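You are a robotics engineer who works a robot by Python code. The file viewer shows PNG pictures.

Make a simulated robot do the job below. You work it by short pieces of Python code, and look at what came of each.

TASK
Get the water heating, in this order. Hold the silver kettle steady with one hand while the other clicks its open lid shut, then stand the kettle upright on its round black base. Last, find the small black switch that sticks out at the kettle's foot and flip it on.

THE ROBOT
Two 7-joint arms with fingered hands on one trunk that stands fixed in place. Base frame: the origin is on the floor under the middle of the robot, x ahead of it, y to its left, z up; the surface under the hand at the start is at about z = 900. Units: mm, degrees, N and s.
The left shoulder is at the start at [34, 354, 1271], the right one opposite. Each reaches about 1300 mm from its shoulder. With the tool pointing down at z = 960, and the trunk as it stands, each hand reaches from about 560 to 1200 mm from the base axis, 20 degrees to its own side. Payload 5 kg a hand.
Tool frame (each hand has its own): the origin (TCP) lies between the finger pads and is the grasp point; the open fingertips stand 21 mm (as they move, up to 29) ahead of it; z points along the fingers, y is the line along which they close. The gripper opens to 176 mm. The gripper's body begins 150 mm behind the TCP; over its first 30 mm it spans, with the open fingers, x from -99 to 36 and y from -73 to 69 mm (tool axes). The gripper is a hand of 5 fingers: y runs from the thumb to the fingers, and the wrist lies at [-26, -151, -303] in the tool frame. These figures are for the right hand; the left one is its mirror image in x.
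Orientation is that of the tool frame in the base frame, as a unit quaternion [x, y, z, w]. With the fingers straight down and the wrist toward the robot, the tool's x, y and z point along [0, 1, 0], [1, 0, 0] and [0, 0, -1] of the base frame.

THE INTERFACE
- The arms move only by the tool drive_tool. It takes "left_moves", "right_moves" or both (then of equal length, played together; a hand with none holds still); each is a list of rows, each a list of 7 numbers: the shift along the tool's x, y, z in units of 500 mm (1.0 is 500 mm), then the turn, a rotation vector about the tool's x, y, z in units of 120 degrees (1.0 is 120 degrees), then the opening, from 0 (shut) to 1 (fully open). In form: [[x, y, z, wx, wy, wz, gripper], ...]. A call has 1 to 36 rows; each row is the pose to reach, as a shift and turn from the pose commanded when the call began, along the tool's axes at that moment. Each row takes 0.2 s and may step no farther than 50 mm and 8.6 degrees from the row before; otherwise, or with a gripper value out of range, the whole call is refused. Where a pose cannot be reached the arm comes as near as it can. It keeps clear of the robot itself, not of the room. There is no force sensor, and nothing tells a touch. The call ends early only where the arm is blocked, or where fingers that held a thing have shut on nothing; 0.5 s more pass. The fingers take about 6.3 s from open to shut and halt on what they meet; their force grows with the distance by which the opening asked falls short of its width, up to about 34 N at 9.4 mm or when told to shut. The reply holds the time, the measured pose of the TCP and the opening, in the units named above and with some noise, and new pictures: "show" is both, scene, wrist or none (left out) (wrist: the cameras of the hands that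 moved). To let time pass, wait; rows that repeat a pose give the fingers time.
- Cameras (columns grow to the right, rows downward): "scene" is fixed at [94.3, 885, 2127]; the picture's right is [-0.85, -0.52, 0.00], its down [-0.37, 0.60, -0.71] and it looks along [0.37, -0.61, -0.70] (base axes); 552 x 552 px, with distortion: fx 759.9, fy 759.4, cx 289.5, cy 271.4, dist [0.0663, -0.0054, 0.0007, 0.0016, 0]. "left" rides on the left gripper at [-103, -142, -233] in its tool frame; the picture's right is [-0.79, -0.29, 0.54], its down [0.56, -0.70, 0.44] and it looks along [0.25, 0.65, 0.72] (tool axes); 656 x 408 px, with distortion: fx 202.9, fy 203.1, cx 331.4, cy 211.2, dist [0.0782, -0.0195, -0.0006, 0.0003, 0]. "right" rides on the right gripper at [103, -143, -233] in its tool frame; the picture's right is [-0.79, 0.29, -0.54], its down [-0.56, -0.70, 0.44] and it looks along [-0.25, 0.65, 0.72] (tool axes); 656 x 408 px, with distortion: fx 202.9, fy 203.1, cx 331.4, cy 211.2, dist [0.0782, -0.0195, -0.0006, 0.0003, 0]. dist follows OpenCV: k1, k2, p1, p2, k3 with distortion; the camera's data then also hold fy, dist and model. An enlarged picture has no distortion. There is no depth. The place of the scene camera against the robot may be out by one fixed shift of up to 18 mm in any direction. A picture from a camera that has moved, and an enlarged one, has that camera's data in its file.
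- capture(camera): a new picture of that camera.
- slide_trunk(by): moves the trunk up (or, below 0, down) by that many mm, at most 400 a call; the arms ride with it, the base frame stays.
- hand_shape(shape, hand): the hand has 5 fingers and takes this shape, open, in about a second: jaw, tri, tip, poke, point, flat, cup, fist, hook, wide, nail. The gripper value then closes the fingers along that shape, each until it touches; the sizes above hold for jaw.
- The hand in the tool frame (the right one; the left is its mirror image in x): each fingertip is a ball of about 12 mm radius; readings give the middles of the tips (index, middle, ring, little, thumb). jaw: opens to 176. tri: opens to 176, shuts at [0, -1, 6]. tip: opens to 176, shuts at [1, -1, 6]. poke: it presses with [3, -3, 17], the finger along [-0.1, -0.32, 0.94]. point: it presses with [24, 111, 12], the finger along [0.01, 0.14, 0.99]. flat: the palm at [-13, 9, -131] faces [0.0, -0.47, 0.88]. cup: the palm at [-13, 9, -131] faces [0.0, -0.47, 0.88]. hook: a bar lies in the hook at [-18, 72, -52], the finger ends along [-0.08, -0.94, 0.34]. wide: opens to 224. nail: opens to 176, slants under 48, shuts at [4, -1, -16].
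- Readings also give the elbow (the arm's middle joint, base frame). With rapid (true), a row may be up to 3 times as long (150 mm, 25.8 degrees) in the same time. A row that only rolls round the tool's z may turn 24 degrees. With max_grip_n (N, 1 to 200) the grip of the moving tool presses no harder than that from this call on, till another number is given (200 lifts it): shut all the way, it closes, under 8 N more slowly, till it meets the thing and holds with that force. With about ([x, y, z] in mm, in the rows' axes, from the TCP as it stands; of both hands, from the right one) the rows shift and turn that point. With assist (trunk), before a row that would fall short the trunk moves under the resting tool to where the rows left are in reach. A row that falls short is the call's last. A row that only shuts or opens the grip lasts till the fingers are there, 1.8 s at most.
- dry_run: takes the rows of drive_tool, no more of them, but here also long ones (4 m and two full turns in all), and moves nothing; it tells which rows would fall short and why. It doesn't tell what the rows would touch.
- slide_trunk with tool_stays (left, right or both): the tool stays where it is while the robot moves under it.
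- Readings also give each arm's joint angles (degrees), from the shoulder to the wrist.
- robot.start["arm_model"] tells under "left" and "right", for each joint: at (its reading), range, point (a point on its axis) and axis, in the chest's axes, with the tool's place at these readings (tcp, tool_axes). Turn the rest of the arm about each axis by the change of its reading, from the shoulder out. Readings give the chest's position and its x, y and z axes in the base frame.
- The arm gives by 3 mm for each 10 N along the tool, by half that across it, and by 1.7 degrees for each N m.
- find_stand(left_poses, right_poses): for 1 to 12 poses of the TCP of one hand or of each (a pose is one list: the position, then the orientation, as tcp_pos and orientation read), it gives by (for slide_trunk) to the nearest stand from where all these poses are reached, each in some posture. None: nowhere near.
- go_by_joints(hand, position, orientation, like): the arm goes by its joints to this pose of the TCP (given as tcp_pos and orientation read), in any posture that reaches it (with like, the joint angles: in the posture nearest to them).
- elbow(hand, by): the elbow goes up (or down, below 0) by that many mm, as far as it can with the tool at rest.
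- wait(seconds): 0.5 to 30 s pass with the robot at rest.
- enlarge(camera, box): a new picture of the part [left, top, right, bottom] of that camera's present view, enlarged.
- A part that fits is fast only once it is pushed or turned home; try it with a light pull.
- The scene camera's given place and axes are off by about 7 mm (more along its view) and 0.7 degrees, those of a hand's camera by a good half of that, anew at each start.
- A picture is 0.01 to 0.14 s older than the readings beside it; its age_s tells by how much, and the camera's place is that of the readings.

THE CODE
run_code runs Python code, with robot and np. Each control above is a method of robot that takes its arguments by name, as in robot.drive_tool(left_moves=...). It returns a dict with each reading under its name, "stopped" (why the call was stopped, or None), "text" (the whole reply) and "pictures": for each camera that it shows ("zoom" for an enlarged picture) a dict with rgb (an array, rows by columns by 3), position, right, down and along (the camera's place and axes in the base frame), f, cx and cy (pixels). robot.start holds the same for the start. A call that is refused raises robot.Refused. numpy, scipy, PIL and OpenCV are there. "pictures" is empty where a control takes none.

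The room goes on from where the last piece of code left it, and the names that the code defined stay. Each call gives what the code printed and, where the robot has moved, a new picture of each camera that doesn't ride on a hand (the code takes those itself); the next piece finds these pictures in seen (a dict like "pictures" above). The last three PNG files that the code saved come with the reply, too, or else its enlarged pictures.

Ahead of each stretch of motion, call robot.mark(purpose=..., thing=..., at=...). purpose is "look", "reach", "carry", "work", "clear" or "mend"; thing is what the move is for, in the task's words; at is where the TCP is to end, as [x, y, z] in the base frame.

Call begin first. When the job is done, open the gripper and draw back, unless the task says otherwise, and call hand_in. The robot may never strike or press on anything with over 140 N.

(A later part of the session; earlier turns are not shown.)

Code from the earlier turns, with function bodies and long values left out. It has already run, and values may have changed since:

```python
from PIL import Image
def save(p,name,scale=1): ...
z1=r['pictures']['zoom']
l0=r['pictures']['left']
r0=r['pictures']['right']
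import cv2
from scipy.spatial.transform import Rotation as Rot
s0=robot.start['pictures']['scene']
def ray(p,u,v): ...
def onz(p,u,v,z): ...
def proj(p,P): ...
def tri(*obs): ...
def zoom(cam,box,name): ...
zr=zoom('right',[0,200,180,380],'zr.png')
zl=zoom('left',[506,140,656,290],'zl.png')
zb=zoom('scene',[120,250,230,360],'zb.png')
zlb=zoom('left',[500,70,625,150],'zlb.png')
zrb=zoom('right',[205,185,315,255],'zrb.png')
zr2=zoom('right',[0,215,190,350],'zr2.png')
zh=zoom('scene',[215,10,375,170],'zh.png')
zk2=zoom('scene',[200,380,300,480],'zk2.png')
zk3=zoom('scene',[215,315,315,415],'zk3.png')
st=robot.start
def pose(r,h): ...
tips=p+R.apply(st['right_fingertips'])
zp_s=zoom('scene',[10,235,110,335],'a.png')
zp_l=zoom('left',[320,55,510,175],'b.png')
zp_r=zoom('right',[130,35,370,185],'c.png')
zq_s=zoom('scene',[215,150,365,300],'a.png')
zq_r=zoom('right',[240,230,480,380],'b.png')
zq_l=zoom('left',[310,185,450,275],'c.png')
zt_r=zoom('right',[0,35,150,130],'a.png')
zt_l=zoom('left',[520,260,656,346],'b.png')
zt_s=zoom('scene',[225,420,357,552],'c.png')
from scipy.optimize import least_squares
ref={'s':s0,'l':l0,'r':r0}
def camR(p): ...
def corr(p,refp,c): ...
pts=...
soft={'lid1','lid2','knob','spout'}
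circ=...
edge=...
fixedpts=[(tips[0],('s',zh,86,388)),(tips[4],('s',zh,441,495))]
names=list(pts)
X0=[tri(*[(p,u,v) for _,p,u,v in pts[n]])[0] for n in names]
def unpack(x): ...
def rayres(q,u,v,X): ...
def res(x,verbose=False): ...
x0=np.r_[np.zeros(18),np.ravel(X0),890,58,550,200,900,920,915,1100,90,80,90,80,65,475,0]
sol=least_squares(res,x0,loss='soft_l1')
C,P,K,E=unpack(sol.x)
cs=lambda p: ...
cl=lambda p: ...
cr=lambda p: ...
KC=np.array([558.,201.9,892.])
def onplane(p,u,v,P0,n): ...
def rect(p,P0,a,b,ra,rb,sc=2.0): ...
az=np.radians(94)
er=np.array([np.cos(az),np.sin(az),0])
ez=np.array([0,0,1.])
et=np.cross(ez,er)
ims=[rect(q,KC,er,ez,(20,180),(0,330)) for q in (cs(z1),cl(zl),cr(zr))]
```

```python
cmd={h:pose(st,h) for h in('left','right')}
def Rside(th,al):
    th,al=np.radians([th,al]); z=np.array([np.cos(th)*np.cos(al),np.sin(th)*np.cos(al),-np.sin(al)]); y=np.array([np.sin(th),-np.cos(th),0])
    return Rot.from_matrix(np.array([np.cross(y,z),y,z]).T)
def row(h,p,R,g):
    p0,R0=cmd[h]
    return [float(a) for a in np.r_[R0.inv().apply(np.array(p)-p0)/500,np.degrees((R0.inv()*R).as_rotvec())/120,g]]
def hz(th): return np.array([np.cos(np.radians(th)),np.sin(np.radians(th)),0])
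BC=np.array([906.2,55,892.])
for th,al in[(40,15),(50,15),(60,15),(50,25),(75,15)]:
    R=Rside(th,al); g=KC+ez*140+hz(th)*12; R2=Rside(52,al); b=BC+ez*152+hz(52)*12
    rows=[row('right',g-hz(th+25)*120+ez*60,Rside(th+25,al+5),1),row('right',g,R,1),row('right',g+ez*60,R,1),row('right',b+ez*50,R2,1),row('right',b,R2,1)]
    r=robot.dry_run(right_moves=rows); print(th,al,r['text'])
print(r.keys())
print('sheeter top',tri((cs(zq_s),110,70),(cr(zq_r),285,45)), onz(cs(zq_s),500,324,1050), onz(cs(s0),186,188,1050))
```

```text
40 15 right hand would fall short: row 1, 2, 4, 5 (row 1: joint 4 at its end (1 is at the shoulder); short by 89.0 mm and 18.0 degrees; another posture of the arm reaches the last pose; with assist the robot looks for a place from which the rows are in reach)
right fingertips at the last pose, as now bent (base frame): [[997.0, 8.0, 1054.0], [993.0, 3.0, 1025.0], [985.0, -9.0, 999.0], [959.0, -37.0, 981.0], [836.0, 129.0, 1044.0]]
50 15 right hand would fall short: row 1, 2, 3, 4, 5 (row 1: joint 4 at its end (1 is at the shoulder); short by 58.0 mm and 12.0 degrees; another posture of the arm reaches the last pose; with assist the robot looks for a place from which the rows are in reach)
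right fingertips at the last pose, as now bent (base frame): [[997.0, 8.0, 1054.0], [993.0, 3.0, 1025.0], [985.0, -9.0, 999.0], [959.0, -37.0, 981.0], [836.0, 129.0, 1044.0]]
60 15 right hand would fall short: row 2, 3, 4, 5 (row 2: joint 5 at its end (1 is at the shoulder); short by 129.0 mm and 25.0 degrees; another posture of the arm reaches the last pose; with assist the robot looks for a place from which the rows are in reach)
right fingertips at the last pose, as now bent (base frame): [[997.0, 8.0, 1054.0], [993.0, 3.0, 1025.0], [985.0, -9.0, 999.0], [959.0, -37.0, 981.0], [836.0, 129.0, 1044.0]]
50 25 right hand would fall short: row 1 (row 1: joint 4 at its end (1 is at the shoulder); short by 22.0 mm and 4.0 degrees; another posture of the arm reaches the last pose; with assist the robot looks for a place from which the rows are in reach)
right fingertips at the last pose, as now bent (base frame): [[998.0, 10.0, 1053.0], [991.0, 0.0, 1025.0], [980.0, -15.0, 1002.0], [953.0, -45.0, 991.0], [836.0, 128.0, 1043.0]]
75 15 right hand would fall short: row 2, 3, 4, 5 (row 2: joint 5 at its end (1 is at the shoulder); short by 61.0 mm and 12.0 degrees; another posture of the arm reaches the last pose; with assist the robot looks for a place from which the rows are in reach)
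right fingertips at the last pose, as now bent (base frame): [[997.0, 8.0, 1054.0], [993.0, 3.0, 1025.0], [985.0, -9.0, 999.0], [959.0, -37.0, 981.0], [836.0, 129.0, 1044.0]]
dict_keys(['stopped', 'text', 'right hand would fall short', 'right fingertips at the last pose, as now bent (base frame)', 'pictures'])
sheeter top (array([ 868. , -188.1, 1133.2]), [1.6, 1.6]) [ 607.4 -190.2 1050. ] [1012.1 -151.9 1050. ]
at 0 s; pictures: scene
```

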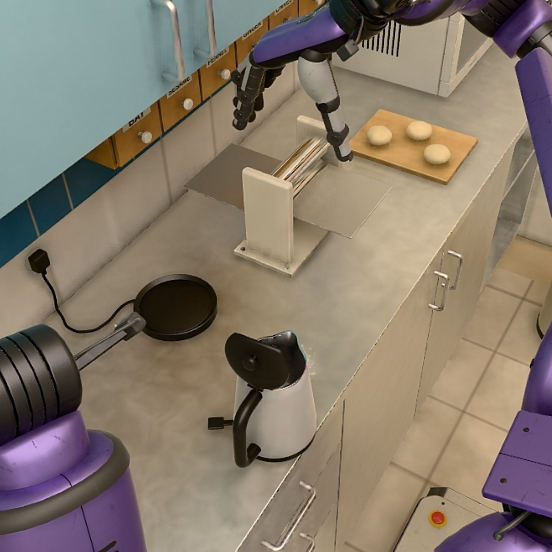

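```python
AM=st['arm_model']; chest=(np.array(st['chest position']),np.array(st['chest axes']).T)
def rv2m(a,t):
    a=np.array(a,float);a/=np.linalg.norm(a);Kx=np.array([[0,-a[2],a[1]],[a[2],0,-a[0]],[-a[1],a[0],0]]);return np.eye(3)+np.sin(t)*Kx+(1-np.cos(t))*Kx@Kx
def fk(h,q,ch=None):
    m=AM[h]; cp,cR=ch or chest; R=cR.copy(); t=cp.copy(); J=[];A=[]
    for i in range(7):
        pt=np.array(m['point'][i]); J.append(R@pt+t); A.append(R@np.array(m['axis'][i]))
        Ri=rv2m(m['axis'][i],np.radians(q[i]-m['at'][i])); t=t+R@(pt-Ri@pt); R=R@Ri
    return R@np.array(m['tcp'])+t, R@np.array(m['tool_axes']).T, np.array(J), np.array(A)
def ik(h,p,R,q0,w=0.02,ch=None):
    rg=np.array(AM[h]['range']); Rm=R.as_matrix(); q0=np.clip(q0,rg[:,0]+.5,rg[:,1]-.5)
    def f(q):
        a,b,_,_=fk(h,q,ch); return np.r_[a-p,300*Rot.from_matrix(b@Rm.T).as_rotvec(),w*(q-q0)]
    s=least_squares(f,q0,bounds=(rg[:,0],rg[:,1]),max_nfev=60); return s.x,np.linalg.norm(s.fun[:6])
qr=np.array(st['right_joint angles']); ql=np.array(st['left_joint angles'])
print(fk('right',qr)[0],fk('right',qr)[2])
rng=np.random.default_rng(0)
def allsol(h,p,R,n=25,ch=None):
    rg=np.array(AM[h]['range']); S=[]
    for i in range(n):
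        q,e=ik(h,p,R,rng.uniform(rg[:,0],rg[:,1]),ch=ch)
        if e<1: S.append(q)
    return sorted(S,key=lambda q:(np.sign(q[5]),fk(h,q,ch)[2][3][2]))
for th,al in[(50,25),(65,20)]:
    print(th,al)
    for q in allsol('right',KC+ez*140+hz(th)*12,Rside(th,al)): J=fk('right',q)[2]; print(q,J[3],J[5])
print('base')
for q in allsol('right',BC+ez*152+hz(52)*12,Rside(52,25)): J=fk('right',q)[2]; print(q,J[3],J[5])
```

```text
[ 641.8  -45.  1389.8] [[  33.9 -268.2 1270.5]
 [  33.9 -354.  1270.4]
 [ 161.4 -403.5 1331.4]
 [ 463.4 -486.8 1490.4]
 [ 492.3 -358.3 1566.2]
 [ 486.6  -70.6 1690.3]
 [ 520.3  -70.7 1646.8]]
50 25
[ 22.6  -9.4 -66.6 123.7 -42.5 -93.3 113.9] [ 209.1 -239.2  816. ] [ 266.8   89.4 1136.1]
[ -2.8 -23.  -56.1 123.7 -53.5 -70.8  93.8] [   7.1 -130.9  823.3] [ 266.8   89.4 1136.1]
[ 27.4  -7.5 -69.  123.7 -39.6 -96.9 118. ] [ 246.7 -255.2  828.5] [ 266.8   89.4 1136.1]
[  55.4   -0.9  -85.3  123.7  -18.  -112.1  145.9] [ 429.8 -309.2  967.7] [ 266.8   89.3 1136.1]
[  77.9   -1.7  -98.9  123.8    3.7 -115.   172. ] [ 512.5 -303.1 1133.7] [ 267.3   88.8 1136. ]
[  77.9   -1.7  -98.9  123.8    3.7 -115.   172. ] [ 512.6 -303.1 1133.7] [ 267.3   88.8 1136.1]
[  91.4   -4.9 -106.8  123.7   17.  -112.5 -172. ] [ 527.6 -276.7 1244.5] [ 266.8   89.3 1136.1]
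[ 24.   -8.8 -67.3 123.7 138.4  94.4 -64.9] [ 220.3 -244.   819.3] [ 266.8   89.4 1136.2]
[ -2.8 -23.  -56.1 123.7 126.5  70.8 -86.2] [   7.3 -130.9  823.3] [ 266.8   89.3 1136.2]
[ -2.8 -23.  -56.1 123.7 126.5  70.8 -86.2] [   7.2 -130.9  823.3] [ 266.8   89.3 1136.1]
[ 57.7  -0.8 -86.6 123.7 164.  112.8 -31.6] [ 440.8 -310.4  982.5] [ 266.8   89.4 1136.1]
[  90.4   -4.6 -106.2  123.7 -164.   112.8    6.8] [ 527.5 -279.2 1235.7] [ 266.8   89.4 1136.2]
[  90.4   -4.6 -106.2  123.7 -164.   112.8    6.8] [ 527.5 -279.2 1235.8] [ 266.8   89.4 1136.2]
65 20
[ 14.1  -4.8 -56.  129.1 -27.6 -72.4 102.2] [ 147.4 -282.3  788.4] [ 302.4   10.6 1110.8]
[ 19.3  -1.4 -59.2 129.1 -26.7 -75.4 108.3] [ 190.1 -309.9  797.1] [ 302.4   10.6 1110.8]
[ 43.9   8.8 -76.2 129.1 -19.5 -86.8 134.8] [ 365.7 -395.   898.1] [ 302.5   10.6 1110.8]
[ 66.8  10.9 -93.2 129.1  -9.9 -93.1 158.2] [ 478.  -412.4 1047.3] [ 302.5   10.5 1110.8]
[ 69.7  10.7 -95.4 129.1  -8.5 -93.6 161.3] [ 488.4 -410.7 1068.9] [ 302.5   10.5 1110.8]
[  9.9  -7.7 -53.5 129.1 151.9  69.8 -82.9] [ 112.8 -257.9  785.8] [ 302.5   10.6 1110.9]
[  7.6  -9.4 -52.3 129.1 151.7  68.4 -85.7] [  94.  -243.8  786. ] [ 302.5   10.6 1110.9]
[ 53.   10.4 -82.9 129.1 164.   89.8 -35.9] [ 416.5 -408.6  952.6] [ 302.4   10.6 1110.8]
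[ 53.   10.4 -82.9 129.1 164.   89.8 -35.9] [ 416.6 -408.6  952.6] [ 302.4   10.6 1110.8]
[ 53.   10.4 -82.9 129.1 164.   89.8 -35.9] [ 416.6 -408.6  952.7] [ 302.4   10.6 1110.8]
[ 116.    -8.4 -127.   129.1 -164.    89.8   34.9] [ 493.6 -252.  1439.8] [ 302.4   10.7 1110.9]
[ 116.    -8.4 -127.   129.1 -164.    89.8   34.9] [ 493.6 -252.  1439.8] [ 302.4   10.7 1110.9]
[ 116.    -8.4 -127.   129.1 -164.    89.8   34.9] [ 493.6 -252.  1439.8] [ 302.4   10.7 1110.9]
[ 116.    -8.4 -127.   129.1 -164.    89.8   34.9] [ 493.6 -251.9 1439.9] [ 302.4   10.7 1110.9]
[ 116.    -8.4 -127.   129.1 -164.    89.8   34.9] [ 493.5 -251.8 1440. ] [ 302.4   10.6 1110.9]
base
[ 29.9 -17.2 -19.3 101.8 -15.7 -62.6  80.5] [ 277.8 -195.   863.5] [ 619.1  -67.6 1148.1]
[ 28.7 -20.7 -16.4 101.8 -16.6 -61.5  76.2] [ 265.5 -168.2  867.7] [ 619.1  -67.6 1148.1]
[ 28.  -23.  -14.5 101.8 -17.2 -60.8  73.3] [ 257.7 -150.5  871.9] [ 619.1  -67.6 1148.1]
[ 28.  -23.  -14.5 101.8 -17.2 -60.8  73.3] [ 257.7 -150.5  871.9] [ 619.1  -67.6 1148.1]
[ 28.1 -23.  -14.5 101.8 -17.1 -60.8  73.3] [ 257.7 -150.5  871.9] [ 619.1  -67.6 1148.1]
[ 28.1 -23.  -14.5 101.8 -17.2 -60.8  73.3] [ 257.7 -150.5  871.9] [ 619.   -67.6 1148.1]
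[ 28.1 -23.  -14.5 101.8 -17.2 -60.8  73.3] [ 257.7 -150.5  871.9] [ 619.   -67.6 1148.1]
[ 39.5   0.9 -36.3 101.8  -9.3 -67.4 104.1] [ 353.3 -340.   885.5] [ 619.1  -67.6 1148. ]
[ 48.9  11.  -49.6 101.8  -4.1 -69.2 119.9] [ 405.  -421.7  941.7] [ 619.1  -67.7 1148.1]
[ 69.6  21.4 -75.7 101.8   4.7 -69.1 145.7] [ 475.2 -502.8 1087.5] [ 619.1  -67.7 1148.1]
[ 88.6  22.2 -98.7 101.8  11.2 -66.4 166.1] [ 507.6 -509.4 1226.8] [ 619.1  -67.7 1148.1]
[ 125.4   -2.2 -147.   101.8   20.2  -52.6 -141.1] [ 471.6 -314.9 1509.9] [ 619.1  -67.7 1148.1]
[  29.6  -18.1  -18.5  101.8  164.    62.3 -100.6] [ 274.4 -187.7  864.4] [ 619.   -67.5 1148.2]
[  29.6  -18.2  -18.4  101.8  164.    62.3 -100.8] [ 274.1 -187.   864.5] [ 619.1  -67.5 1148.2]
[  29.6  -18.2  -18.4  101.8  164.    62.3 -100.8] [ 274.  -186.8  864.5] [ 619.1  -67.6 1148.1]
[  28.7  -20.7  -16.4  101.8  163.4   61.5 -103.8] [ 265.5 -168.   867.8] [ 619.1  -67.6 1148.1]
[ 104.8   17.  -118.7  101.8 -164.    62.3    4.9] [ 514.1 -469.2 1351.5] [ 619.1  -67.6 1148.2]
[ 110.9   13.3 -126.5  101.8 -162.4   60.1   13. ] [ 509.7 -439.9 1399.5] [ 619.1  -67.5 1148.2]
[ 125.4   -2.2 -147.   101.8 -159.8   52.6   38.9] [ 471.6 -314.9 1509.8] [ 619.1  -67.6 1148.1]
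at 0 s; pictures: none, as the robot has not moved
```

```python
pR,RR=pose(st,'right'); tt=lambda X:RR.inv().apply(X-pR)
nx=RR.apply([1,0,0])
for n,(u,v),x in[('tip',(86,388),11),('DIP',(83,364),23),('PIP',(99,300),24),('MCPtop',(128,165),20),('MCPin',(170,203),18),('palmedge',(240,185),25),('palmedge2',(287,168),25),('thumbIP',(409,441),14),('thumbMCP',(372,337),16),('thumbtip',(441,495),0),('thenar in',(287,225),0),('thenar in2',(318,295),0),('thenar out',(400,230),0),('thumbbase',(338,160),5),('th in',(385,415),0),('idx in',(160,290),11),('idx in2',(127,345),11)]:
    print(n,tt(onplane(cs(zh),u,v,pR+nx*x,nx)))
print(tt(tri((cs(zh),409,441),(cr(zq_r),196,232))[0]),tt(tri((cs(zh),372,337),(cr(zq_r),277,145))[0]))
zf=zoom('right',[320,140,450,235],'a.png')
zz=zoom('scene',[280,0,552,272],'b.png')
zz=zoom('scene',[0,290,262,552],'c.png')
```

```text
tip [ 11.  100.9   5.3]
DIP [ 23.   93.1 -18.4]
PIP [ 24.   80.  -59.8]
MCPtop [  20.    61.5 -135.6]
MCPin [  18.    40.1 -121. ]
palmedge [  25.    -3.  -145.8]
palmedge2 [  25.   -27.8 -161.1]
thumbIP [ 14.  -87.9 -29.4]
thumbMCP [ 16.  -67.8 -81.4]
thumbtip [ -0.  -99.1   6.7]
thenar in [   0.   -12.8 -115.6]
thenar in2 [ -0.  -29.6 -83.4]
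thenar out [   0.   -72.4 -130.3]
thumbbase [   5.   -42.6 -159.5]
th in [  0.  -67.1 -28.8]
idx in [ 11.   52.6 -66.8]
idx in2 [ 11.   73.9 -28.9]
[ 11.6 -87.5 -27.7] [ 21.3 -71.  -85.3]
a.png (412, 656, 3) 886.6 99.7 307.7
b.png (552, 552, 3) 1552.6 20.0 550.7
c.png (552, 552, 3) 1614.0 610.1 -39.0
at 0 s; pictures: a.png, b.png, c.png
```

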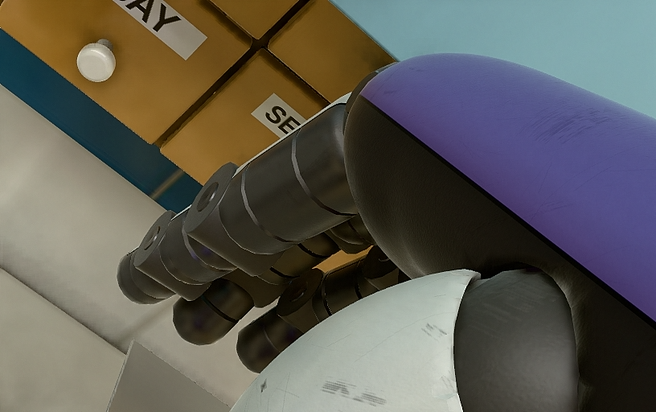

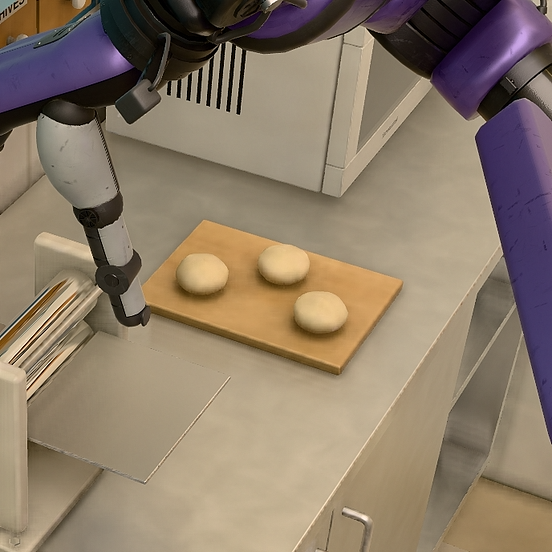

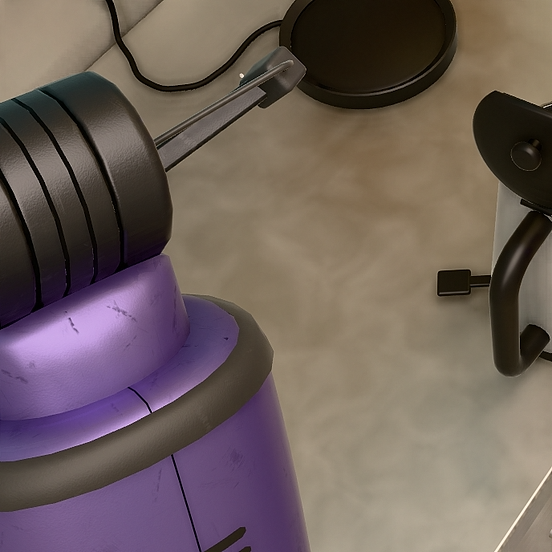

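```python
robot.mark(purpose='reach',thing='silver kettle',at=[549,325,1020])
r=robot.hand_shape(shape='hook',hand='left'); print(r['text']); rh=r
l1=robot.capture(camera='left')['pictures']['left']; save(l1,'a.png',1.5)
zh1=zoom('left',[200,120,380,233],'b.png')
for h in('left','right'):
    ch=(np.array(r['chest position']),np.array(r['chest axes']).T); print(fk(h,r[h+'_joint angles'],ch)[0])
```

```text
clock: 1.6
left_tcp_pos: [642.2, 655.4, 1319.4]
left_orientation: [0.707, 0.708, -0.001, -0.005]
left_opening: 39.9
left_shape: hook
left_fingertips: [[-13.9, 57.7, -28.9], [18.0, 66.3, -16.8], [51.0, 62.1, -23.2], [82.0, 43.6, -47.9], [-86.0, 85.7, -74.8]]
left_joint angles: [75.1, 63.9, -15.0, 103.8, 72.5, -115.5, 20.9]
left_elbow: [262.8, 797.9, 1233.9]
right_tcp_pos: [661.3, -46.1, 1380.0]
right_orientation: [0.707, 0.707, 0.0, 0.0]
right_opening: 175.7
right_shape: jaw
right_fingertips: [[11.2, 100.4, 6.7], [-19.4, 99.5, 6.7], [-47.6, 100.8, 0.0], [-74.6, 97.8, -31.6], [0.4, -101.1, 3.5]]
right_joint angles: [118.7, 19.4, -68.3, 99.1, -99.2, 109.0, -104.0]
right_elbow: [463.3, -487.2, 1490.2]
trunk travel left (down, up): [-430.0, 371.0]
chest position: [31.9, 0.3, 1271.0]
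chest axes: [[0.9976, 0.0, -0.0699], [0.0, 1.0, -0.0001], [0.0699, 0.0001, 0.9976]]
b.png (412, 656, 3) 750.6 475.0 331.1
[ 621.8  654.7 1328.4]
[ 641.5  -46.  1389.9]
at 2 s; pictures: scene, a.png, b.png
```

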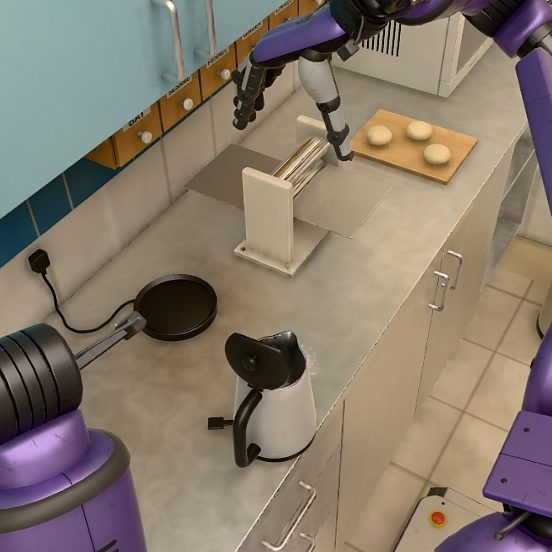

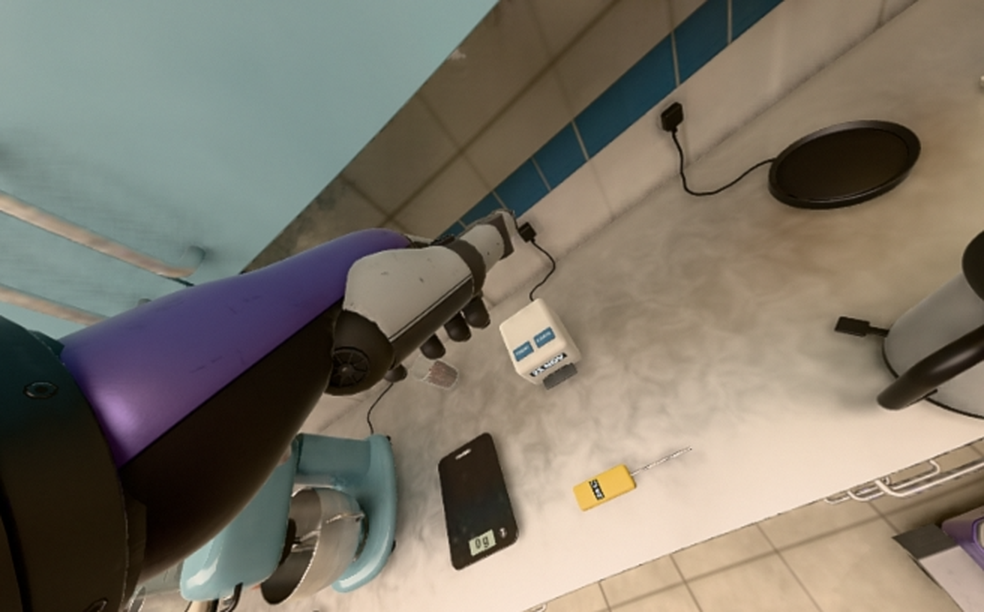

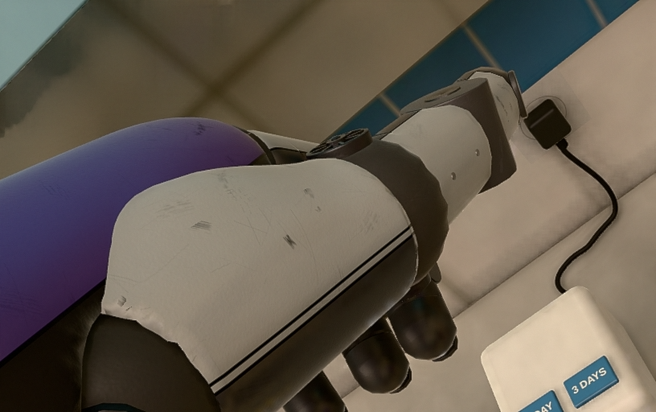

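```python
zk4=zoom('scene',[205,382,297,474],'a.png'); q=cs(zk4)
im=np.asarray(zk4['rgb']).astype(np.uint8); g=cv2.GaussianBlur(cv2.cvtColor(im,cv2.COLOR_RGB2GRAY),(0,0),1)
big=cv2.resize((255*(im/255.)**0.5).astype(np.uint8),None,fx=2,fy=2,interpolation=cv2.INTER_CUBIC)
Image.fromarray(big[60:1104,240:800]).save('a.png')
for v in range(50,530,20):
    m=(g[v]<75).astype(int); d=np.diff(m); print(v,np.where(d!=0)[0])
```

```text
a.png (552, 552, 3) 4568.8 507.1 -662.4
50 [275 351]
70 [259 336]
90 [245 344]
110 [231 332]
130 [217 318]
150 [204 247 257 304]
170 [194 234 251 290]
190 [185 224 241 278]
210 [ 88 107 177 217 230 268]
230 [ 17 169 172 260]
250 [ 17 166 167 254]
270 [ 16 113 164 248]
290 [ 53 105 164 246]
310 [161 162 165 246]
330 [167 246]
350 [168 247]
370 [170 248 269 304]
390 [172 248 254 328]
410 [173 335]
430 [175 321 535]
450 [177 356 475 545 548]
470 [179 289 292 304 318 498]
490 [186 270]
510 [208 237]
at 2 s; pictures: a.png
```

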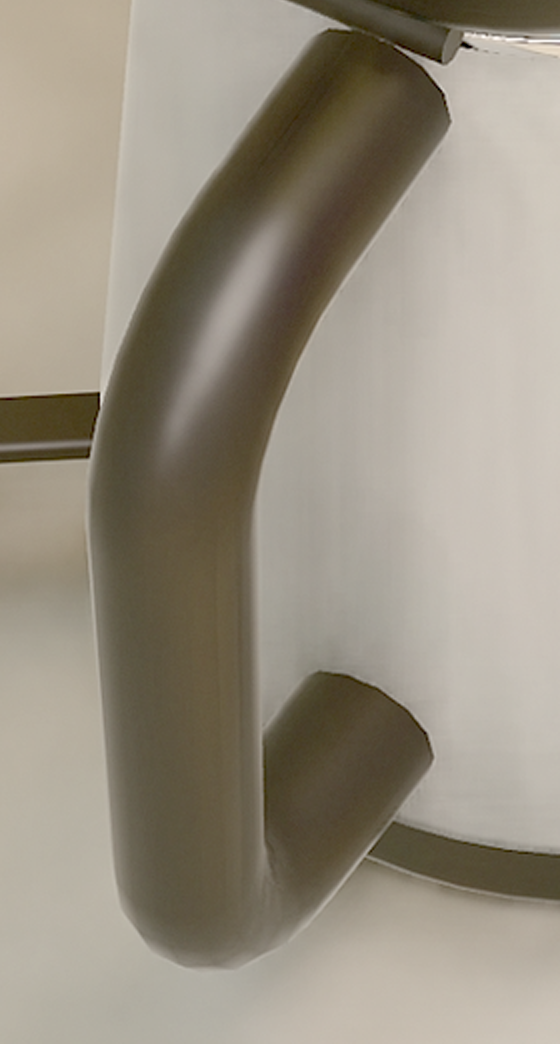

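```python
from scipy.optimize import brentq
rb=lambda h:80-19.5*(h-8)/184
def oncone(q,u,v,kc=None):
    kc=KC if kc is None else kc
    o,d=ray(q,u,v); f=lambda t:np.hypot(*(o+d*t-kc)[:2])-rb((o+d*t-kc)[2])
    ts=np.arange(100,1800,2.); i=next(i for i,t in enumerate(ts) if f(t)<0); X=o+d*brentq(f,ts[i-1],ts[i])-kc
    return np.array([np.hypot(X[0],X[1]),np.degrees(np.arctan2(X[1],X[0])),X[2]])
for uv in[(286,45),(315,50),(345,90),(281,366),(312,374),(337,409)]: print(uv,oncone(q,*uv))
for a,b in[((280,48),(345,91)),((245,90),(316,133)),((217,130),(288,173)),((194,170),(270,206)),((177,210),(257,238)),((167,250),(249,266)),((164,290),(246,290)),((168,350),(247,347)),((175,430),(251,427)),((179,470),(253,466)),((281,366),(337,409)),((252,400),(312,443))]:
    A=np.array(a);B=np.array(b);M=(A+B)/2;X=onplane(q,*M,KC,et); dist=np.linalg.norm(X-q['position'])
    w=np.linalg.norm(ray(q,*A)[1]-ray(q,*B)[1])*dist
    print(np.array([(X-KC)@er,(X-KC)[2],w]))
ql_=cl(zl)
for a,b in[((590,206),(632,245)),((515,247),(548,296)),((465,277),(497,324)),((420,316),(455,351))]:
    print(np.linalg.norm(ray(ql_,*a)[1]-ray(ql_,*b)[1])*np.linalg.norm(KC+er*115+ez*160-ql_['position']))
```

```text
(286, 45) [ 61.1  88.7 186.7]
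(315, 50) [ 60.7  97.6 189.8]
(345, 90) [ 62.1 106.1 176.6]
(281, 366) [76.3 89.  42.5]
(312, 374) [76.  97.2 45.4]
(337, 409) [ 77.4 103.3  32.6]
[ 56.6 173.4  22.3]
[ 75.2 176.2  23.5]
[ 91.3 177.2  23.3]
[103.3 175.   23.5]
[112.4 169.4  23.7]
[118.5 160.8  23.4]
[121.6 149.1  23. ]
[123.4 122.   22.5]
[124.8  82.3  22.1]
[125.5  61.8  21.7]
[71.6 29.  21.5]
[88.2 33.6 22.3]
22.769479766926516
27.601702501449402
27.223522237463694
22.021859621154622
at 2 s; pictures: none, as the robot has not moved
```

```python
import copy
AM=copy.deepcopy(st['arm_model'])
for h in AM:
    p,R=pose(st,h); AM[h]['tcp']=np.linalg.solve(chest[1],p-chest[0]); AM[h]['tool_axes']=(np.linalg.solve(chest[1],R.as_matrix())).T
def Lside(th,al=0,roll=0):
    th,al=np.radians([th,al]); z=np.array([np.cos(th)*np.cos(al),np.sin(th)*np.cos(al),-np.sin(al)]); y=np.array([-np.sin(th),np.cos(th),0])
    return Rot.from_matrix(np.array([np.cross(y,z),y,z]).T)*Rot.from_euler('z',roll,degrees=True)
Hc=KC+er*122+ez*146
RG=Lside(-13); PG=Hc-RG.apply([0,1,-18]); print(PG)
for dz in(0,150):
    ch=(chest[0]+ez*dz,chest[1]); print('dz',dz)
    for q in allsol('left',PG,RG,ch=ch): J=fk('left',q,ch)[2]; print(q,J[3],J[5])
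    print('base')
    for q in allsol('left',PG+BC-KC+ez*12,RG,ch=ch,n=14): J=fk('left',q,ch)[2]; print(q,J[3],J[5])
print(robot.find_stand(left_poses=[list(PG)+list(RG.as_quat()),list(PG-RG.apply([0,0,70]))+list(RG.as_quat()),list(PG+BC-KC)+list(RG.as_quat())])['text'])
```

```text
[ 566.8  318.6 1038. ]
dz 0
base
[ 19.9  -9.9 -25.3 102.5 -68.6 -57.7 141.4] [206.2 253.1 811.6] [ 574.7   71.2 1023.1]
[ 21.6  -6.5 -28.4 102.5 -66.6 -61.4 143.2] [220.6 280.4 812.1] [ 574.7   71.2 1023.1]
[ 23.1  -3.9 -31.  102.5 -64.8 -64.4 144.7] [232.9 301.9 814.3] [ 574.7   71.2 1023.1]
[ 15.  -23.  -14.4 102.5 -75.9 -43.4 135.5] [161.7 150.9 831.4] [ 574.7   71.2 1023.1]
[ 15.  -23.  -14.4 102.5 -75.8 -43.4 135.5] [161.7 150.9 831.4] [ 574.6   71.2 1023.1]
[ 32.8   8.5 -45.2 102.5 -55.2 -79.  153.6] [301.9 402.1 850.5] [ 574.7   71.2 1023.1]
[ 112.8   -1.8 -147.   102.5   33.4  -99.8 -120.4] [ 513.5  318.3 1408.9] [ 574.7   71.1 1023.1]
[ 21.5  -6.8 -28.2 102.5 113.3  61.1 -36.9] [219.4 278.1 811.9] [ 574.7   71.1 1023.1]
[ 18.8 -12.2 -23.3 102.5 110.   55.1 -39.7] [196.8 234.3 812.7] [ 574.7   71.1 1023. ]
[ 24.4  -1.9 -33.  102.5 116.5  66.7 -34. ] [242.7 318.1 817.1] [ 574.7   71.1 1023.1]
[ 16.2 -18.8 -17.8 102.5 106.3  47.9 -42.7] [173.9 182.7 821.7] [ 574.7   71.1 1023. ]
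dz 150
[-19.9  21.5 -35.1 130.2 -82.9 -66.  170. ] [-123.6  517.7  974.4] [ 226.5  218.1 1011.1]
[-11.8  30.2 -45.  130.2 -79.  -78.  172. ] [-55.9 583.  984.4] [ 226.5  218.  1011.2]
[-11.8  30.2 -45.  130.2 -79.  -78.  172. ] [-55.9 583.  984.4] [ 226.5  218.1 1011.2]
[-27.3   9.1 -25.1 130.1  92.   50.8 -11.4] [-188.7  418.2  976.8] [ 226.5  218.  1011. ]
[-36.3 -21.5  -7.8 130.1  70.7  16.9  -2.3] [-231.9  166.9 1040.1] [ 226.5  218.  1011.1]
[ 31.1  44.  -93.  130.1 118.  115.    4.9] [ 212.   674.9 1079.9] [ 226.5  218.  1011. ]
[ 31.1  44.  -93.  130.1 118.  115.    4.9] [ 212.   674.9 1079.9] [ 226.5  218.  1011. ]
base
[  52.5   20.   -84.1   90.5  -37.5  -96.  -172. ] [ 401.3  490.9 1109.3] [ 574.7   71.2 1023.1]
[  52.5   20.   -84.1   90.5  -37.5  -96.  -172. ] [ 401.3  490.9 1109.3] [ 574.7   71.2 1023.1]
[  56.1   20.2  -89.    90.5  -33.7  -98.2 -169. ] [ 418.   492.4 1131. ] [ 574.7   71.2 1023.1]
[ 15.4  -6.6 -26.6  90.5 100.5  53.6 -17.9] [170.1 280.3 944.6] [ 574.7   71.1 1023.1]
[ 43.5  18.2 -71.8  90.5 133.5  89.8   1. ] [ 356.4  477.  1058. ] [ 574.7   71.1 1023.1]
[  95.3   -1.3 -147.    90.5 -156.5  102.7   59.3] [ 533.2  323.  1408.4] [ 574.7   71.1 1023.1]
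by: 100.0
at 2 s; pictures: scene
```

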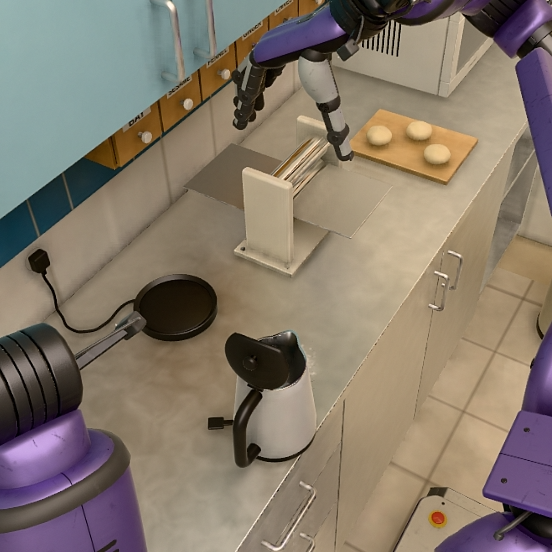

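```python
print('cab handle end',tri((cs(s0),182,76),(cr(r0),505/1.5,102/1.5)),tri((cs(s0),214,54),(cr(r0),585/1.5,176/1.5)))
print('cab door split bottom',tri((cs(s0),199,68),(cr(zp_r),603,192)))
print('spice corner',tri((cs(s0),117,170),(cr(zp_r),472,289)))
ch=(chest[0]+ez*220,chest[1])
q0,e=ik('left',*pose(st,'left'),ql,ch=ch); print(q0,e)
PI=np.array([530,480,1110.]); RI=Lside(-18,5)
q1,e=ik('left',PI,RI,[-15,30,-40,135,97,66,-10],ch=ch); print(q1,e)
for s in np.linspace(0,1,11):
    p,R,J,_=fk('left',q0+(q1-q0)*s,ch); print(round(s,1),p,p+R@[0,127,0],J[5],J[3])
q2=q1
for P in(PG-RG.apply([0,0,65]),PG,PG+ez*60,PG+BC-KC+ez*60,PG+BC-KC+ez*12):
    q2,e=ik('left',P,RG,q2,ch=ch); print(q2,round(e,1),fk('left',q2,ch)[2][3])
```

```text
cab handle end (array([ 781. ,   83.7, 1520.7]), [1.2, 1.2]) (array([ 777. ,    3.4, 1522.4]), [0.4, 0.4])
cab door split bottom (array([ 778.1,   43.2, 1508. ]), [7.5, 7.5])
spice corner (array([ 975.5,   76.2, 1264.8]), [1.1, 1.1])
[  31.1   56.8   13.9  117.7   61.1 -106.3   16.4] 0.010600630360033864
[-33.9  50.5 -20.6 138.3 112.4  66.8   4. ] 0.006538965687096469
0.0 [ 641.6  654.3 1319.1] [ 768.6  654.3 1318.7] [ 467.9  680.4 1628.7] [ 190.   776.7 1272.1]
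0.1 [ 684.6  559.5 1279.5] [ 808.7  537.4 1295.1] [ 486.8  651.1 1560.9] [ 167.1  772.6 1250. ]
0.2 [ 700.4  459.2 1251.6] [ 817.7  423.4 1284.6] [ 493.4  621.9 1491.1] [ 141.   768.3 1230.4]
0.3 [ 695.   367.6 1240.2] [ 805.1  329.6 1291. ] [ 487.7  592.9 1421.6] [ 111.9  763.9 1213.7]
0.4 [ 678.4  297.5 1245.1] [ 783.4  269.5 1310.9] [ 469.9  564.3 1354.7] [  80.4  759.5 1200.4]
0.5 [ 660.6  258.2 1259.4] [ 763.3  250.7 1333.7] [ 441.   536.3 1292.6] [  46.7  755.  1190.8]
0.6 [ 647.3  253.4 1271.3] [ 749.   274.  1344.6] [ 402.   509.  1237.2] [  11.3  750.3 1185.3]
0.7 [ 637.8  281.4 1267.9] [ 735.9  333.1 1329.8] [ 354.7  482.6 1190.1] [ -25.3  745.6 1184.1]
0.8 [ 623.7  335.5 1239.5] [ 711.7  416.8 1281.7] [ 300.7  457.1 1152.7] [ -62.5  740.9 1187.5]
0.9 [ 592.2  405.5 1184.2] [ 660.5  510.8 1203.5] [ 242.2  432.8 1125.9] [ -99.7  736.  1195.6]
1.0 [ 530.  480. 1110.] [ 569.2  600.8 1110. ] [ 181.1  409.8 1110.1] [-136.3  731.2 1208.5]
[-24.7  27.3 -39.1 124.8  90.   71.2   3.7] 0.0 [-153.5  563.  1076. ]
[-18.   23.8 -38.1 121.5  94.3  68.7  -0.2] 0.0 [-107.8  535.3 1045.9]
[-18.1  24.  -37.6 128.9  97.5  69.1  -8.2] 0.0 [-107.5  536.6 1046.3]
[ 19.4   0.8 -35.9  88.3 106.1  62.  -12.4] 0.0 [ 202.   339.5 1019.3]
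[ 19.2   1.1 -37.   82.8 103.2  61.6  -5.7] 0.0 [ 199.9  341.6 1018.5]
at 2 s; pictures: none, as the robot has not moved
```

```python
HP=np.array([[-11,100,6],[48,101,0],[75,98,-32],[0,-102,4],[0,60,-120],[80,50,-130],[-103,-142,-233]],float)
def pathcheck(q0,q1):
    P=[];dl=1e9;dc=1e9
    for s in np.linspace(0,1,25):
        p,R,J,_=fk('left',q0+(q1-q0)*s,ch); W=p+HP@R.T; P.append(p)
        d=np.maximum(np.maximum(np.array([478,110,892])-W,W-np.array([640,340,1200])),0); dl=min(dl,np.linalg.norm(d,axis=1).min())
        d=np.maximum(np.array([765,1450])-W[:,[0,2]],0); dc=min(dc,np.linalg.norm(d,axis=1).min())
    P=np.array(P); u=(P[-1]-P[0])/np.linalg.norm(P[-1]-P[0]); t=np.clip((P-P[0])@u,0,np.linalg.norm(P[-1]-P[0])); dev=np.linalg.norm(P-P[0]-t[:,None]*u,axis=1).max()
    return np.array([dl,dc,dev,np.linalg.norm(np.diff(P,axis=0),axis=1).sum(),P[:,2].min()])
for P_,th,al,ro in[((540,560,1150),-25,5,0),((540,560,1150),-40,5,0),((520,540,1150),-45,10,0),((520,540,1150),-55,10,0),((520,520,1130),-50,5,0),((540,580,1200),-50,15,0),((540,580,1200),-50,15,15),((540,580,1200),-50,15,-15)]:
    q1,e=ik('left',np.array(P_,float),Lside(th,al,ro),[0,50,-10,125,80,40,0],ch=ch); print(P_,th,al,ro,q1,round(e,1),pathcheck(q0,q1))
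```

```text
(540, 560, 1150) -25 5 0 [-27.2  89.5 -35.5 138.1 119.6  81.8  33.9] 0.0 [   2.2   44.2  316.5  727.1 1150. ]
(540, 560, 1150) -40 5 0 [-15.6  99.8 -50.7 131.5 107.1  72.3  51.9] 0.0 [   0.    43.7  265.1  659.2 1150. ]
(520, 540, 1150) -45 10 0 [-12.2 104.5 -55.7 133.9 104.9  68.7  51.6] 0.0 [   0.    44.1  245.6  658.2 1147.3]
(520, 540, 1150) -55 10 0 [-11.  107.1 -55.9 127.7  92.9  63.   63.6] 0.0 [  25.2   42.9  216.   599.2 1125.5]
(520, 520, 1130) -50 5 0 [-18.7  99.  -49.2 128.   96.   67.6  57.2] 0.0 [   0.    45.3  223.2  621.8 1126.1]
(540, 580, 1200) -50 15 0 [ -1.4 116.  -61.1 132.4 101.5  58.6  62.8] 0.0 [  33.    38.8  226.8  592.5 1162.3]
(540, 580, 1200) -50 15 15 [ -4.8 111.2 -59.5 127.3  93.9  66.9  53.8] 0.0 [  51.5   35.4  232.1  588.5 1156.3]
(540, 580, 1200) -50 15 -15 [  2.4 120.7 -61.1 136.  107.9  47.9  73.3] 0.1 [  26.4   42.4  216.5  580.5 1168.4]
at 2 s; pictures: none, as the robot has not moved
```

```python
robot.mark(purpose='reach',thing='silver kettle',at=[567,319,1038])
r=robot.hand_shape(shape='jaw',hand='left')
r=robot.slide_trunk(by=220,tool_stays='both'); print(r['text']); last=r
ch=(np.array(r['chest position']),np.array(r['chest axes']).T); chest=ch
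for h in('left','right'):
    print(fk(h,r[h+'_joint angles'],ch)[0]); cmd[h]=pose(r,h)
```

```text
clock: 6.4
left_tcp_pos: [642.8, 655.1, 1317.0]
left_orientation: [0.707, 0.707, 0.001, -0.003]
left_opening: 168.4
left_shape: jaw
left_fingertips: [[-10.1, 97.1, 5.8], [18.7, 99.5, 6.5], [47.9, 100.4, -0.3], [75.1, 97.9, -33.2], [0.2, -101.6, 3.8]]
left_joint angles: [24.5, 74.3, 3.7, 116.2, 71.7, -88.1, 23.9]
left_elbow: [106.6, 836.2, 1384.7]
right_tcp_pos: [661.1, -46.4, 1378.5]
right_orientation: [0.707, 0.707, 0.0, 0.0]
right_opening: 175.7
right_shape: jaw
right_fingertips: [[11.2, 100.4, 6.7], [-19.4, 99.5, 6.7], [-47.6, 100.8, 0.0], [-74.6, 97.8, -31.6], [0.4, -101.1, 3.5]]
right_joint angles: [102.4, 24.0, -78.3, 114.9, -111.1, 100.2, -93.5]
right_elbow: [479.2, -525.1, 1598.1]
trunk travel left (down, up): [-650.0, 151.0]
chest position: [22.9, 1.0, 1491.0]
chest axes: [[0.9998, 0.0, -0.0188], [0.0, 1.0, -0.0001], [0.0188, 0.0001, 0.9998]]
[ 646.   654.2 1316.8]
[ 664.9  -44.7 1378.4]
at 6 s; pictures: scene
```

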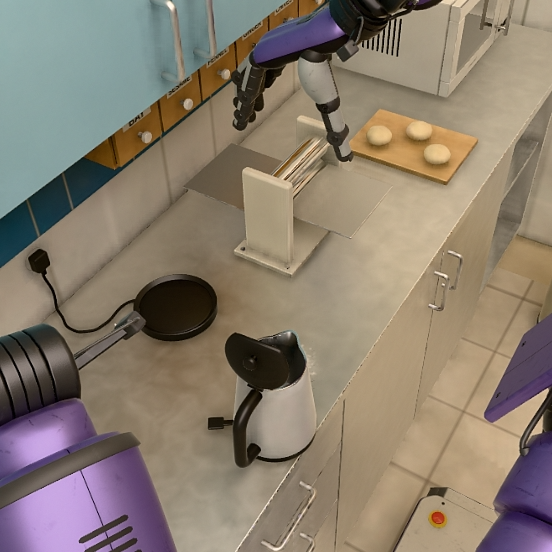

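```python
q0=np.array(last['left_joint angles']); p0,R0=cmd['left']
PI=np.array([505,400,1065.]); RI=Lside(-16,0)
q1,e=ik('left',PI,RI,[-25,45,-30,130,97,66,10]); print(q1,e)
def guided(h,q0,q1,posf,n):
    out=[];q=q0.copy()
    for i in range(1,n+1):
        s=i/n; s=0.5*s+0.5*(3*s*s-2*s**3); qs=q0+(q1-q0)*s; P=posf(s)
        f=lambda a:np.r_[fk(h,np.r_[a,qs[4:]])[0]-P,0.05*(a-qs[:4])]
        a=least_squares(f,q[:4]).x; q=np.r_[a,qs[4:]]; out.append((P,Rot.from_matrix(fk(h,q)[1]),q))
    return out
Pm=np.array([680,560,1200.])
G=guided('left',q0,q1,lambda s:(1-s)**2*p0+2*s*(1-s)*Pm+s*s*PI,28)
Rp=R0
for P,R,q in G:
    J=fk('left',q)[2]; print(P,q,round(np.degrees((Rp.inv()*R).magnitude()),1),P+R.apply([0,127,0]),J[5]); Rp=R
gs=np.linspace(1,0.21,len(G))
rows=[row('left',P,R,g) for (P,R,q),g in zip(G,gs)]
print(robot.dry_run(left_moves=rows+[row('left',PG-RG.apply([0,0,65]),RG,.2),row('left',PG,RG,.2),row('left',PG+ez*60,RG,.2),row('left',PG+BC-KC+ez*60,RG,.2)])['text'])
for sg in(50,-50):
    print(sg,robot.dry_run(left_moves=rows+[row('left',PG,RG,.2),row('left',PG+[100,0,0],RG*Rot.from_rotvec(np.radians(sg)*np.array([0,.6,.8])),.2)])['text'])
```

```text
[-29.4  38.7 -34.4 130.   97.5  70.1   6.8] 0.0009852798585527009
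[ 644.2  651.3 1312.4] [ 22.6  76.9   3.2 117.5  72.2 -85.   23.6] 2.4 [ 771.1  647.7 1312.5] [ 469.8  671.8 1622. ]
[ 645.6  646.8 1306.9] [ 20.7  79.3   2.4 118.3  72.8 -81.3  23.2] 2.1 [ 772.4  639.5 1308.3] [ 468.4  666.1 1615. ]
[ 646.9  641.6 1300.6] [ 18.9  82.2   1.4 119.2  73.5 -77.1  22.7] 2.4 [ 773.4  629.9 1303.2] [ 467.2  660.  1607.3]
[ 648.1  635.6 1293.6] [ 17.2  85.4  -0.2 120.1  74.3 -72.4  22.2] 2.6 [ 774.   619.2 1297.1] [ 466.1  654.  1598.9]
[ 648.9  629.  1285.9] [ 15.9  88.9  -2.2 120.9  75.1 -67.3  21.7] 2.6 [ 774.   607.4 1290.2] [ 464.8  648.7 1589.8]
[ 649.3  621.7 1277.6] [ 15.   92.5  -4.8 121.7  76.  -61.8  21.1] 2.6 [ 773.4  595.  1282.8] [ 462.9  644.9 1579.9]
[ 649.2  613.8 1268.7] [ 14.3  95.9  -7.7 122.4  76.9 -56.   20.4] 2.4 [ 772.   582.  1275.3] [ 460.2  643.  1568.9]
[ 648.4  605.3 1259.3] [ 13.9  99.1 -10.8 123.   77.9 -49.8  19.8] 2.4 [ 769.8  568.9 1267.8] [ 456.5  643.4 1556.6]
[ 646.9  596.2 1249.5] [ 13.4 102.1 -14.  123.6  79.  -43.4  19.1] 2.4 [ 766.7  555.7 1260.5] [ 451.7  645.8 1542.9]
[ 644.6  586.6 1239.2] [ 13.  104.7 -17.2 124.2  80.1 -36.8  18.4] 2.6 [ 762.9  542.7 1253.5] [ 445.8  649.9 1527.5]
[ 641.5  576.5 1228.6] [ 12.4 106.9 -20.5 124.7  81.2 -30.   17.6] 2.8 [ 758.3  530.  1246.9] [ 438.9  655.3 1510.4]
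[ 637.5  565.9 1217.8] [ 11.7 108.8 -23.7 125.1  82.3 -23.1  16.9] 3.1 [ 752.8  517.9 1240.7] [ 430.7  661.4 1491.2]
[ 632.7  555.  1206.7] [ 10.8 110.3 -26.9 125.5  83.4 -16.1  16.1] 3.4 [ 746.6  506.5 1234.8] [ 421.3  667.9 1469.8]
[ 627.   543.8 1195.5] [  9.6 111.3 -30.  126.   84.6  -9.   15.4] 3.7 [ 739.7  496.  1229.2] [ 410.6  674.  1446.3]
[ 620.4  532.3 1184.2] [  8.2 111.9 -32.9 126.4  85.7  -2.   14.6] 4.0 [ 732.1  486.6 1223.8] [ 398.5  679.3 1420.4]
[ 613.   520.6 1172.9] [  6.5 112.  -35.7 126.7  86.9   5.   13.9] 4.4 [ 723.9  478.4 1218.4] [ 384.9  683.1 1392.5]
[ 604.9  508.8 1161.7] [  4.4 111.6 -38.2 127.1  88.   12.   13.1] 4.7 [ 715.   471.5 1212.9] [ 369.9  684.9 1362.7]
[ 596.2  497.  1150.7] [  2.1 110.7 -40.4 127.5  89.1  18.8  12.4] 4.9 [ 705.7  466.  1207.2] [ 353.4  684.2 1331.3]
[ 586.9  485.2 1139.8] [ -0.6 109.3 -42.2 127.9  90.2  25.4  11.7] 5.2 [ 695.8  462.1 1201. ] [ 335.4  680.4 1298.8]
[ 577.3  473.6 1129.3] [ -3.7 107.3 -43.4 128.2  91.2  31.8  11. ] 5.5 [ 685.4  459.7 1194.4] [ 316.   673.1 1265.6]
[ 567.3  462.3 1119.1] [ -7.2 104.7 -44.  128.5  92.2  37.9  10.3] 5.8 [ 674.6  458.8 1187.1] [ 295.4  662.1 1232.2]
[ 557.3  451.4 1109.4] [-11.2 101.5 -43.8 128.9  93.2  43.8   9.7] 6.2 [ 663.2  459.8 1179. ] [ 273.7  646.8 1198.9]
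[ 547.3  440.9 1100.2] [-16.3  97.5 -42.2 129.1  94.1  49.3   9.1] 6.9 [ 651.2  462.9 1169.9] [ 250.7  626.3 1165.7]
[ 537.6  431.1 1091.6] [-24.4  91.7 -37.  129.4  94.9  54.4   8.5] 8.5 [ 637.8  469.9 1159.3] [ 225.5  597.4 1130.8]
[ 528.3  421.9 1083.7] [-33.6  41.8 -24.6 129.6  95.7  59.1   8. ] 52.9 [ 576.4  538.5 1098.9] [ 177.4  382.2 1040. ]
[ 519.7  413.6 1076.6] [-32.   41.1 -28.5 129.8  96.4  63.3   7.6] 3.2 [ 563.4  532.4 1086.5] [ 170.1  359.1 1038. ]
[ 511.8  406.3 1070.3] [-30.6  39.9 -31.7 129.9  97.   66.9   7.2] 3.2 [ 551.1  527.  1075.1] [ 164.3  337.  1037.5]
[ 505.  400. 1065.] [-29.4  38.7 -34.4 130.   97.5  70.1   6.8] 3.0 [ 540.   522.1 1065. ] [ 159.9  317.4 1038. ]
left hand would fall short: row 27, 28, 29, 30, 31, 32 (row 27: the arm would meet the robot's body; short by 11.0 mm and 3.0 degrees; another posture of the arm reaches the last pose; with assist the robot looks for a place from which the rows are in reach)
left fingertips at the last pose, as now bent (base frame): [[940.0, 265.0, 1112.0], [942.0, 267.0, 1083.0], [935.0, 269.0, 1054.0], [903.0, 274.0, 1027.0], [894.0, 72.0, 1102.0]]
50 left hand would fall short: row 27, 28, 29, 30 (row 27: the arm would meet the robot's body; short by 11.0 mm and 3.0 degrees; another posture of the arm reaches the last pose; with assist the robot looks for a place from which the rows are in reach)
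left fingertips at the last pose, as now bent (base frame): [[706.0, 380.0, 1105.0], [699.0, 402.0, 1087.0], [684.0, 423.0, 1072.0], [645.0, 441.0, 1068.0], [634.0, 245.0, 978.0]]
-50 left hand would fall short: row 27, 28, 29, 30 (row 27: the arm would meet the robot's body; short by 11.0 mm and 3.0 degrees; another posture of the arm reaches the last pose; with assist the robot looks for a place from which the rows are in reach)
left fingertips at the last pose, as now bent (base frame): [[700.0, 394.0, 990.0], [711.0, 375.0, 971.0], [714.0, 356.0, 948.0], [692.0, 336.0, 918.0], [634.0, 246.0, 1105.0]]
at 9 s; pictures: scene
```

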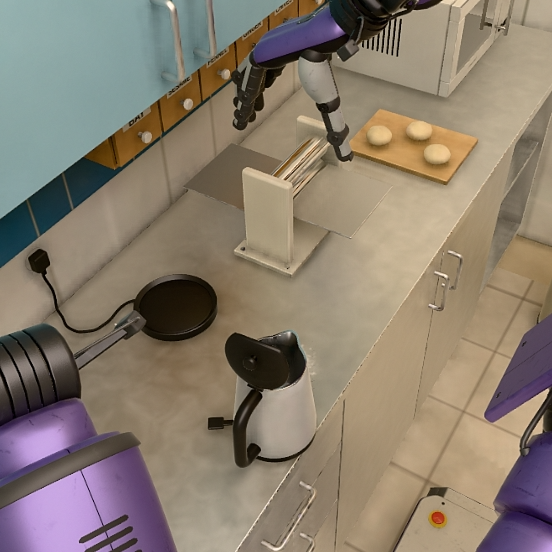

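```python
from scipy.interpolate import CubicSpline, PchipInterpolator
from scipy.spatial.transform import RotationSpline, Slerp
def spline(h,wps,ts,n,ease=0.5):
    p0,R0=cmd[h]; T=np.r_[0,ts]; P=PchipInterpolator(T,np.array([p0]+[w[0] for w in wps],float))
    Rm=wps[len(wps)//2][1]
    V=PchipInterpolator(T,np.array([(Rm.inv()*R).as_rotvec() for R in [R0]+[w[1] for w in wps]]))
    s=np.arange(1,n+1)/n; s=((1-ease)*s+ease*(3*s*s-2*s**3))*T[-1]
    return [(P(t),Rm*Rot.from_rotvec(V(t))) for t in s]
def mkrows(h,path,g):
    g=np.broadcast_to(g,len(path)); return [row(h,P,R,float(a)) for (P,R),a in zip(path,g)]
def steps(h,path):
    L=[cmd[h]]+list(path); return round(max(np.linalg.norm(a[0]-b[0]) for a,b in zip(L,L[1:])),1),round(max(np.degrees((a[1].inv()*b[1]).magnitude()) for a,b in zip(L,L[1:])),1)
def follow(h,path,q,show=3):
    for i,(P,R) in enumerate(path):
        q,e=ik(h,P,R,q,w=0.1)
        if show and (i%show==0 or i==len(path)-1): J=fk(h,q)[2]; print(i+1,P,q,round(e,1),'elb',J[3],'wr',J[5])
    return q
def grasp(th,back=0): R=Lside(th); return Hc-R.apply([0,1,-18+back]),R
for th in(0,-13,-25,-35):
    for back in(0,50):
        P,R=grasp(th,back); print(th,back,robot.find_stand(left_poses=[list(P)+list(R.as_quat())])['text'])
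print(G[14][1].as_matrix().round(2).tolist(),G[21][1].as_matrix().round(2).tolist())
path=spline('left',[(G[14][0],G[14][1]),(np.array([550,440,1095.]),Lside(-42,8)),(np.array([515,365,1045.]),Lside(-20))],[1,1.9,2.6],28)
print(steps('left',path)); q=follow('left',path+[grasp(-15,50),grasp(-15)],q0)
print(robot.dry_run(left_moves=mkrows('left',path+[grasp(-15,50),grasp(-15)],.2))['text'])
```

```text
0 0 by: 0.0
0 50 by: 0.0
-13 0 by: 0.0
-13 50 by: 0.0
-25 0 by: 0.0
-25 50 by: 0.0
-35 0 by: 0.0
-35 50 by: 0.0
[[0.4, 0.88, 0.26], [0.91, -0.36, -0.19], [-0.08, 0.31, -0.95]] [[0.29, 0.83, 0.47], [0.8, 0.07, -0.6], [-0.53, 0.55, -0.65]]
(np.float64(19.6), np.float64(16.5))
1 [ 642.7  648.3 1309.3] [ 19.4  73.    8.7 118.1  70.7 -87.   21.2] 0.1 elb [ 105.1  833.9 1369.3] wr [ 463.   675.8 1615.3]
4 [ 640.8  621.4 1279.3] [  9.8  67.2  16.9 122.6  68.1 -83.2  11.8] 0.0 elb [  89.8  819.4 1315.6] wr [ 442.4  665.2 1571.5]
7 [ 635.3  587.5 1242.2] [  2.2  59.8  22.7 125.6  67.6 -78.8   3.5] 0.0 elb [  66.7  793.4 1252.7] wr [ 423.   664.2 1517.4]
10 [ 625.8  550.  1202.5] [ -3.9  51.2  26.7 126.6  70.  -73.8  -3.2] 0.0 elb [  35.4  754.4 1189.2] wr [ 405.7  673.3 1453.6]
13 [ 610.5  512.4 1163.8] [-10.1  39.4  30.9 126.   74.8 -68.1  -5.5] 0.0 elb [ -11.7  686.5 1117.4] wr [ 377.7  689.9 1366.3]
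16 [ 580.4  477.3 1128.2] [-19.3  13.6  36.6 128.8  74.9 -57.2  12.8] 0.0 elb [-108.   494.  1028.4] wr [ 283.7  653.9 1214.4]
19 [ 552.2  443.6 1097.9] [-25.8 -12.6  34.5 133.2  69.3 -45.1  23.2] 0.0 elb [-164.   266.4 1035.5] wr [ 207.3  529.1 1117.8]
22 [ 534.8  411.7 1074. ] [-33.  -23.   26.  132.   77.  -29.5   7.8] 0.1 elb [-203.4  174.9 1083.1] wr [ 179.6  433.  1066.1]
25 [ 522.5  384.7 1056.3] [-39.8 -23.   14.3 129.3 102.4 -13.2 -20.9] 0.4 elb [-245.8  168.4 1113. ] wr [ 168.4  357.6 1034.2]
28 [ 515.  365. 1045.] [-42.4 -23.    7.4 127.1 157.1  -9.2 -78.8] 0.8 elb [-261.   164.4 1126.5] wr [ 164.8  307.8 1018.3]
30 [ 566.6  318.  1038. ] [-36.7 -23.    4.8 123.4 164.   -6.6 -89.4] 36.6 elb [-222.8  162.8 1100.3] wr [ 215.1  281.2 1011.7]
every row is in reach
left fingertips at the last pose, as now bent (base frame): [[595.0, 410.0, 1051.0], [597.0, 412.0, 1022.0], [591.0, 414.0, 993.0], [558.0, 420.0, 966.0], [542.0, 218.0, 1041.0]]
at 12 s; pictures: scene
```

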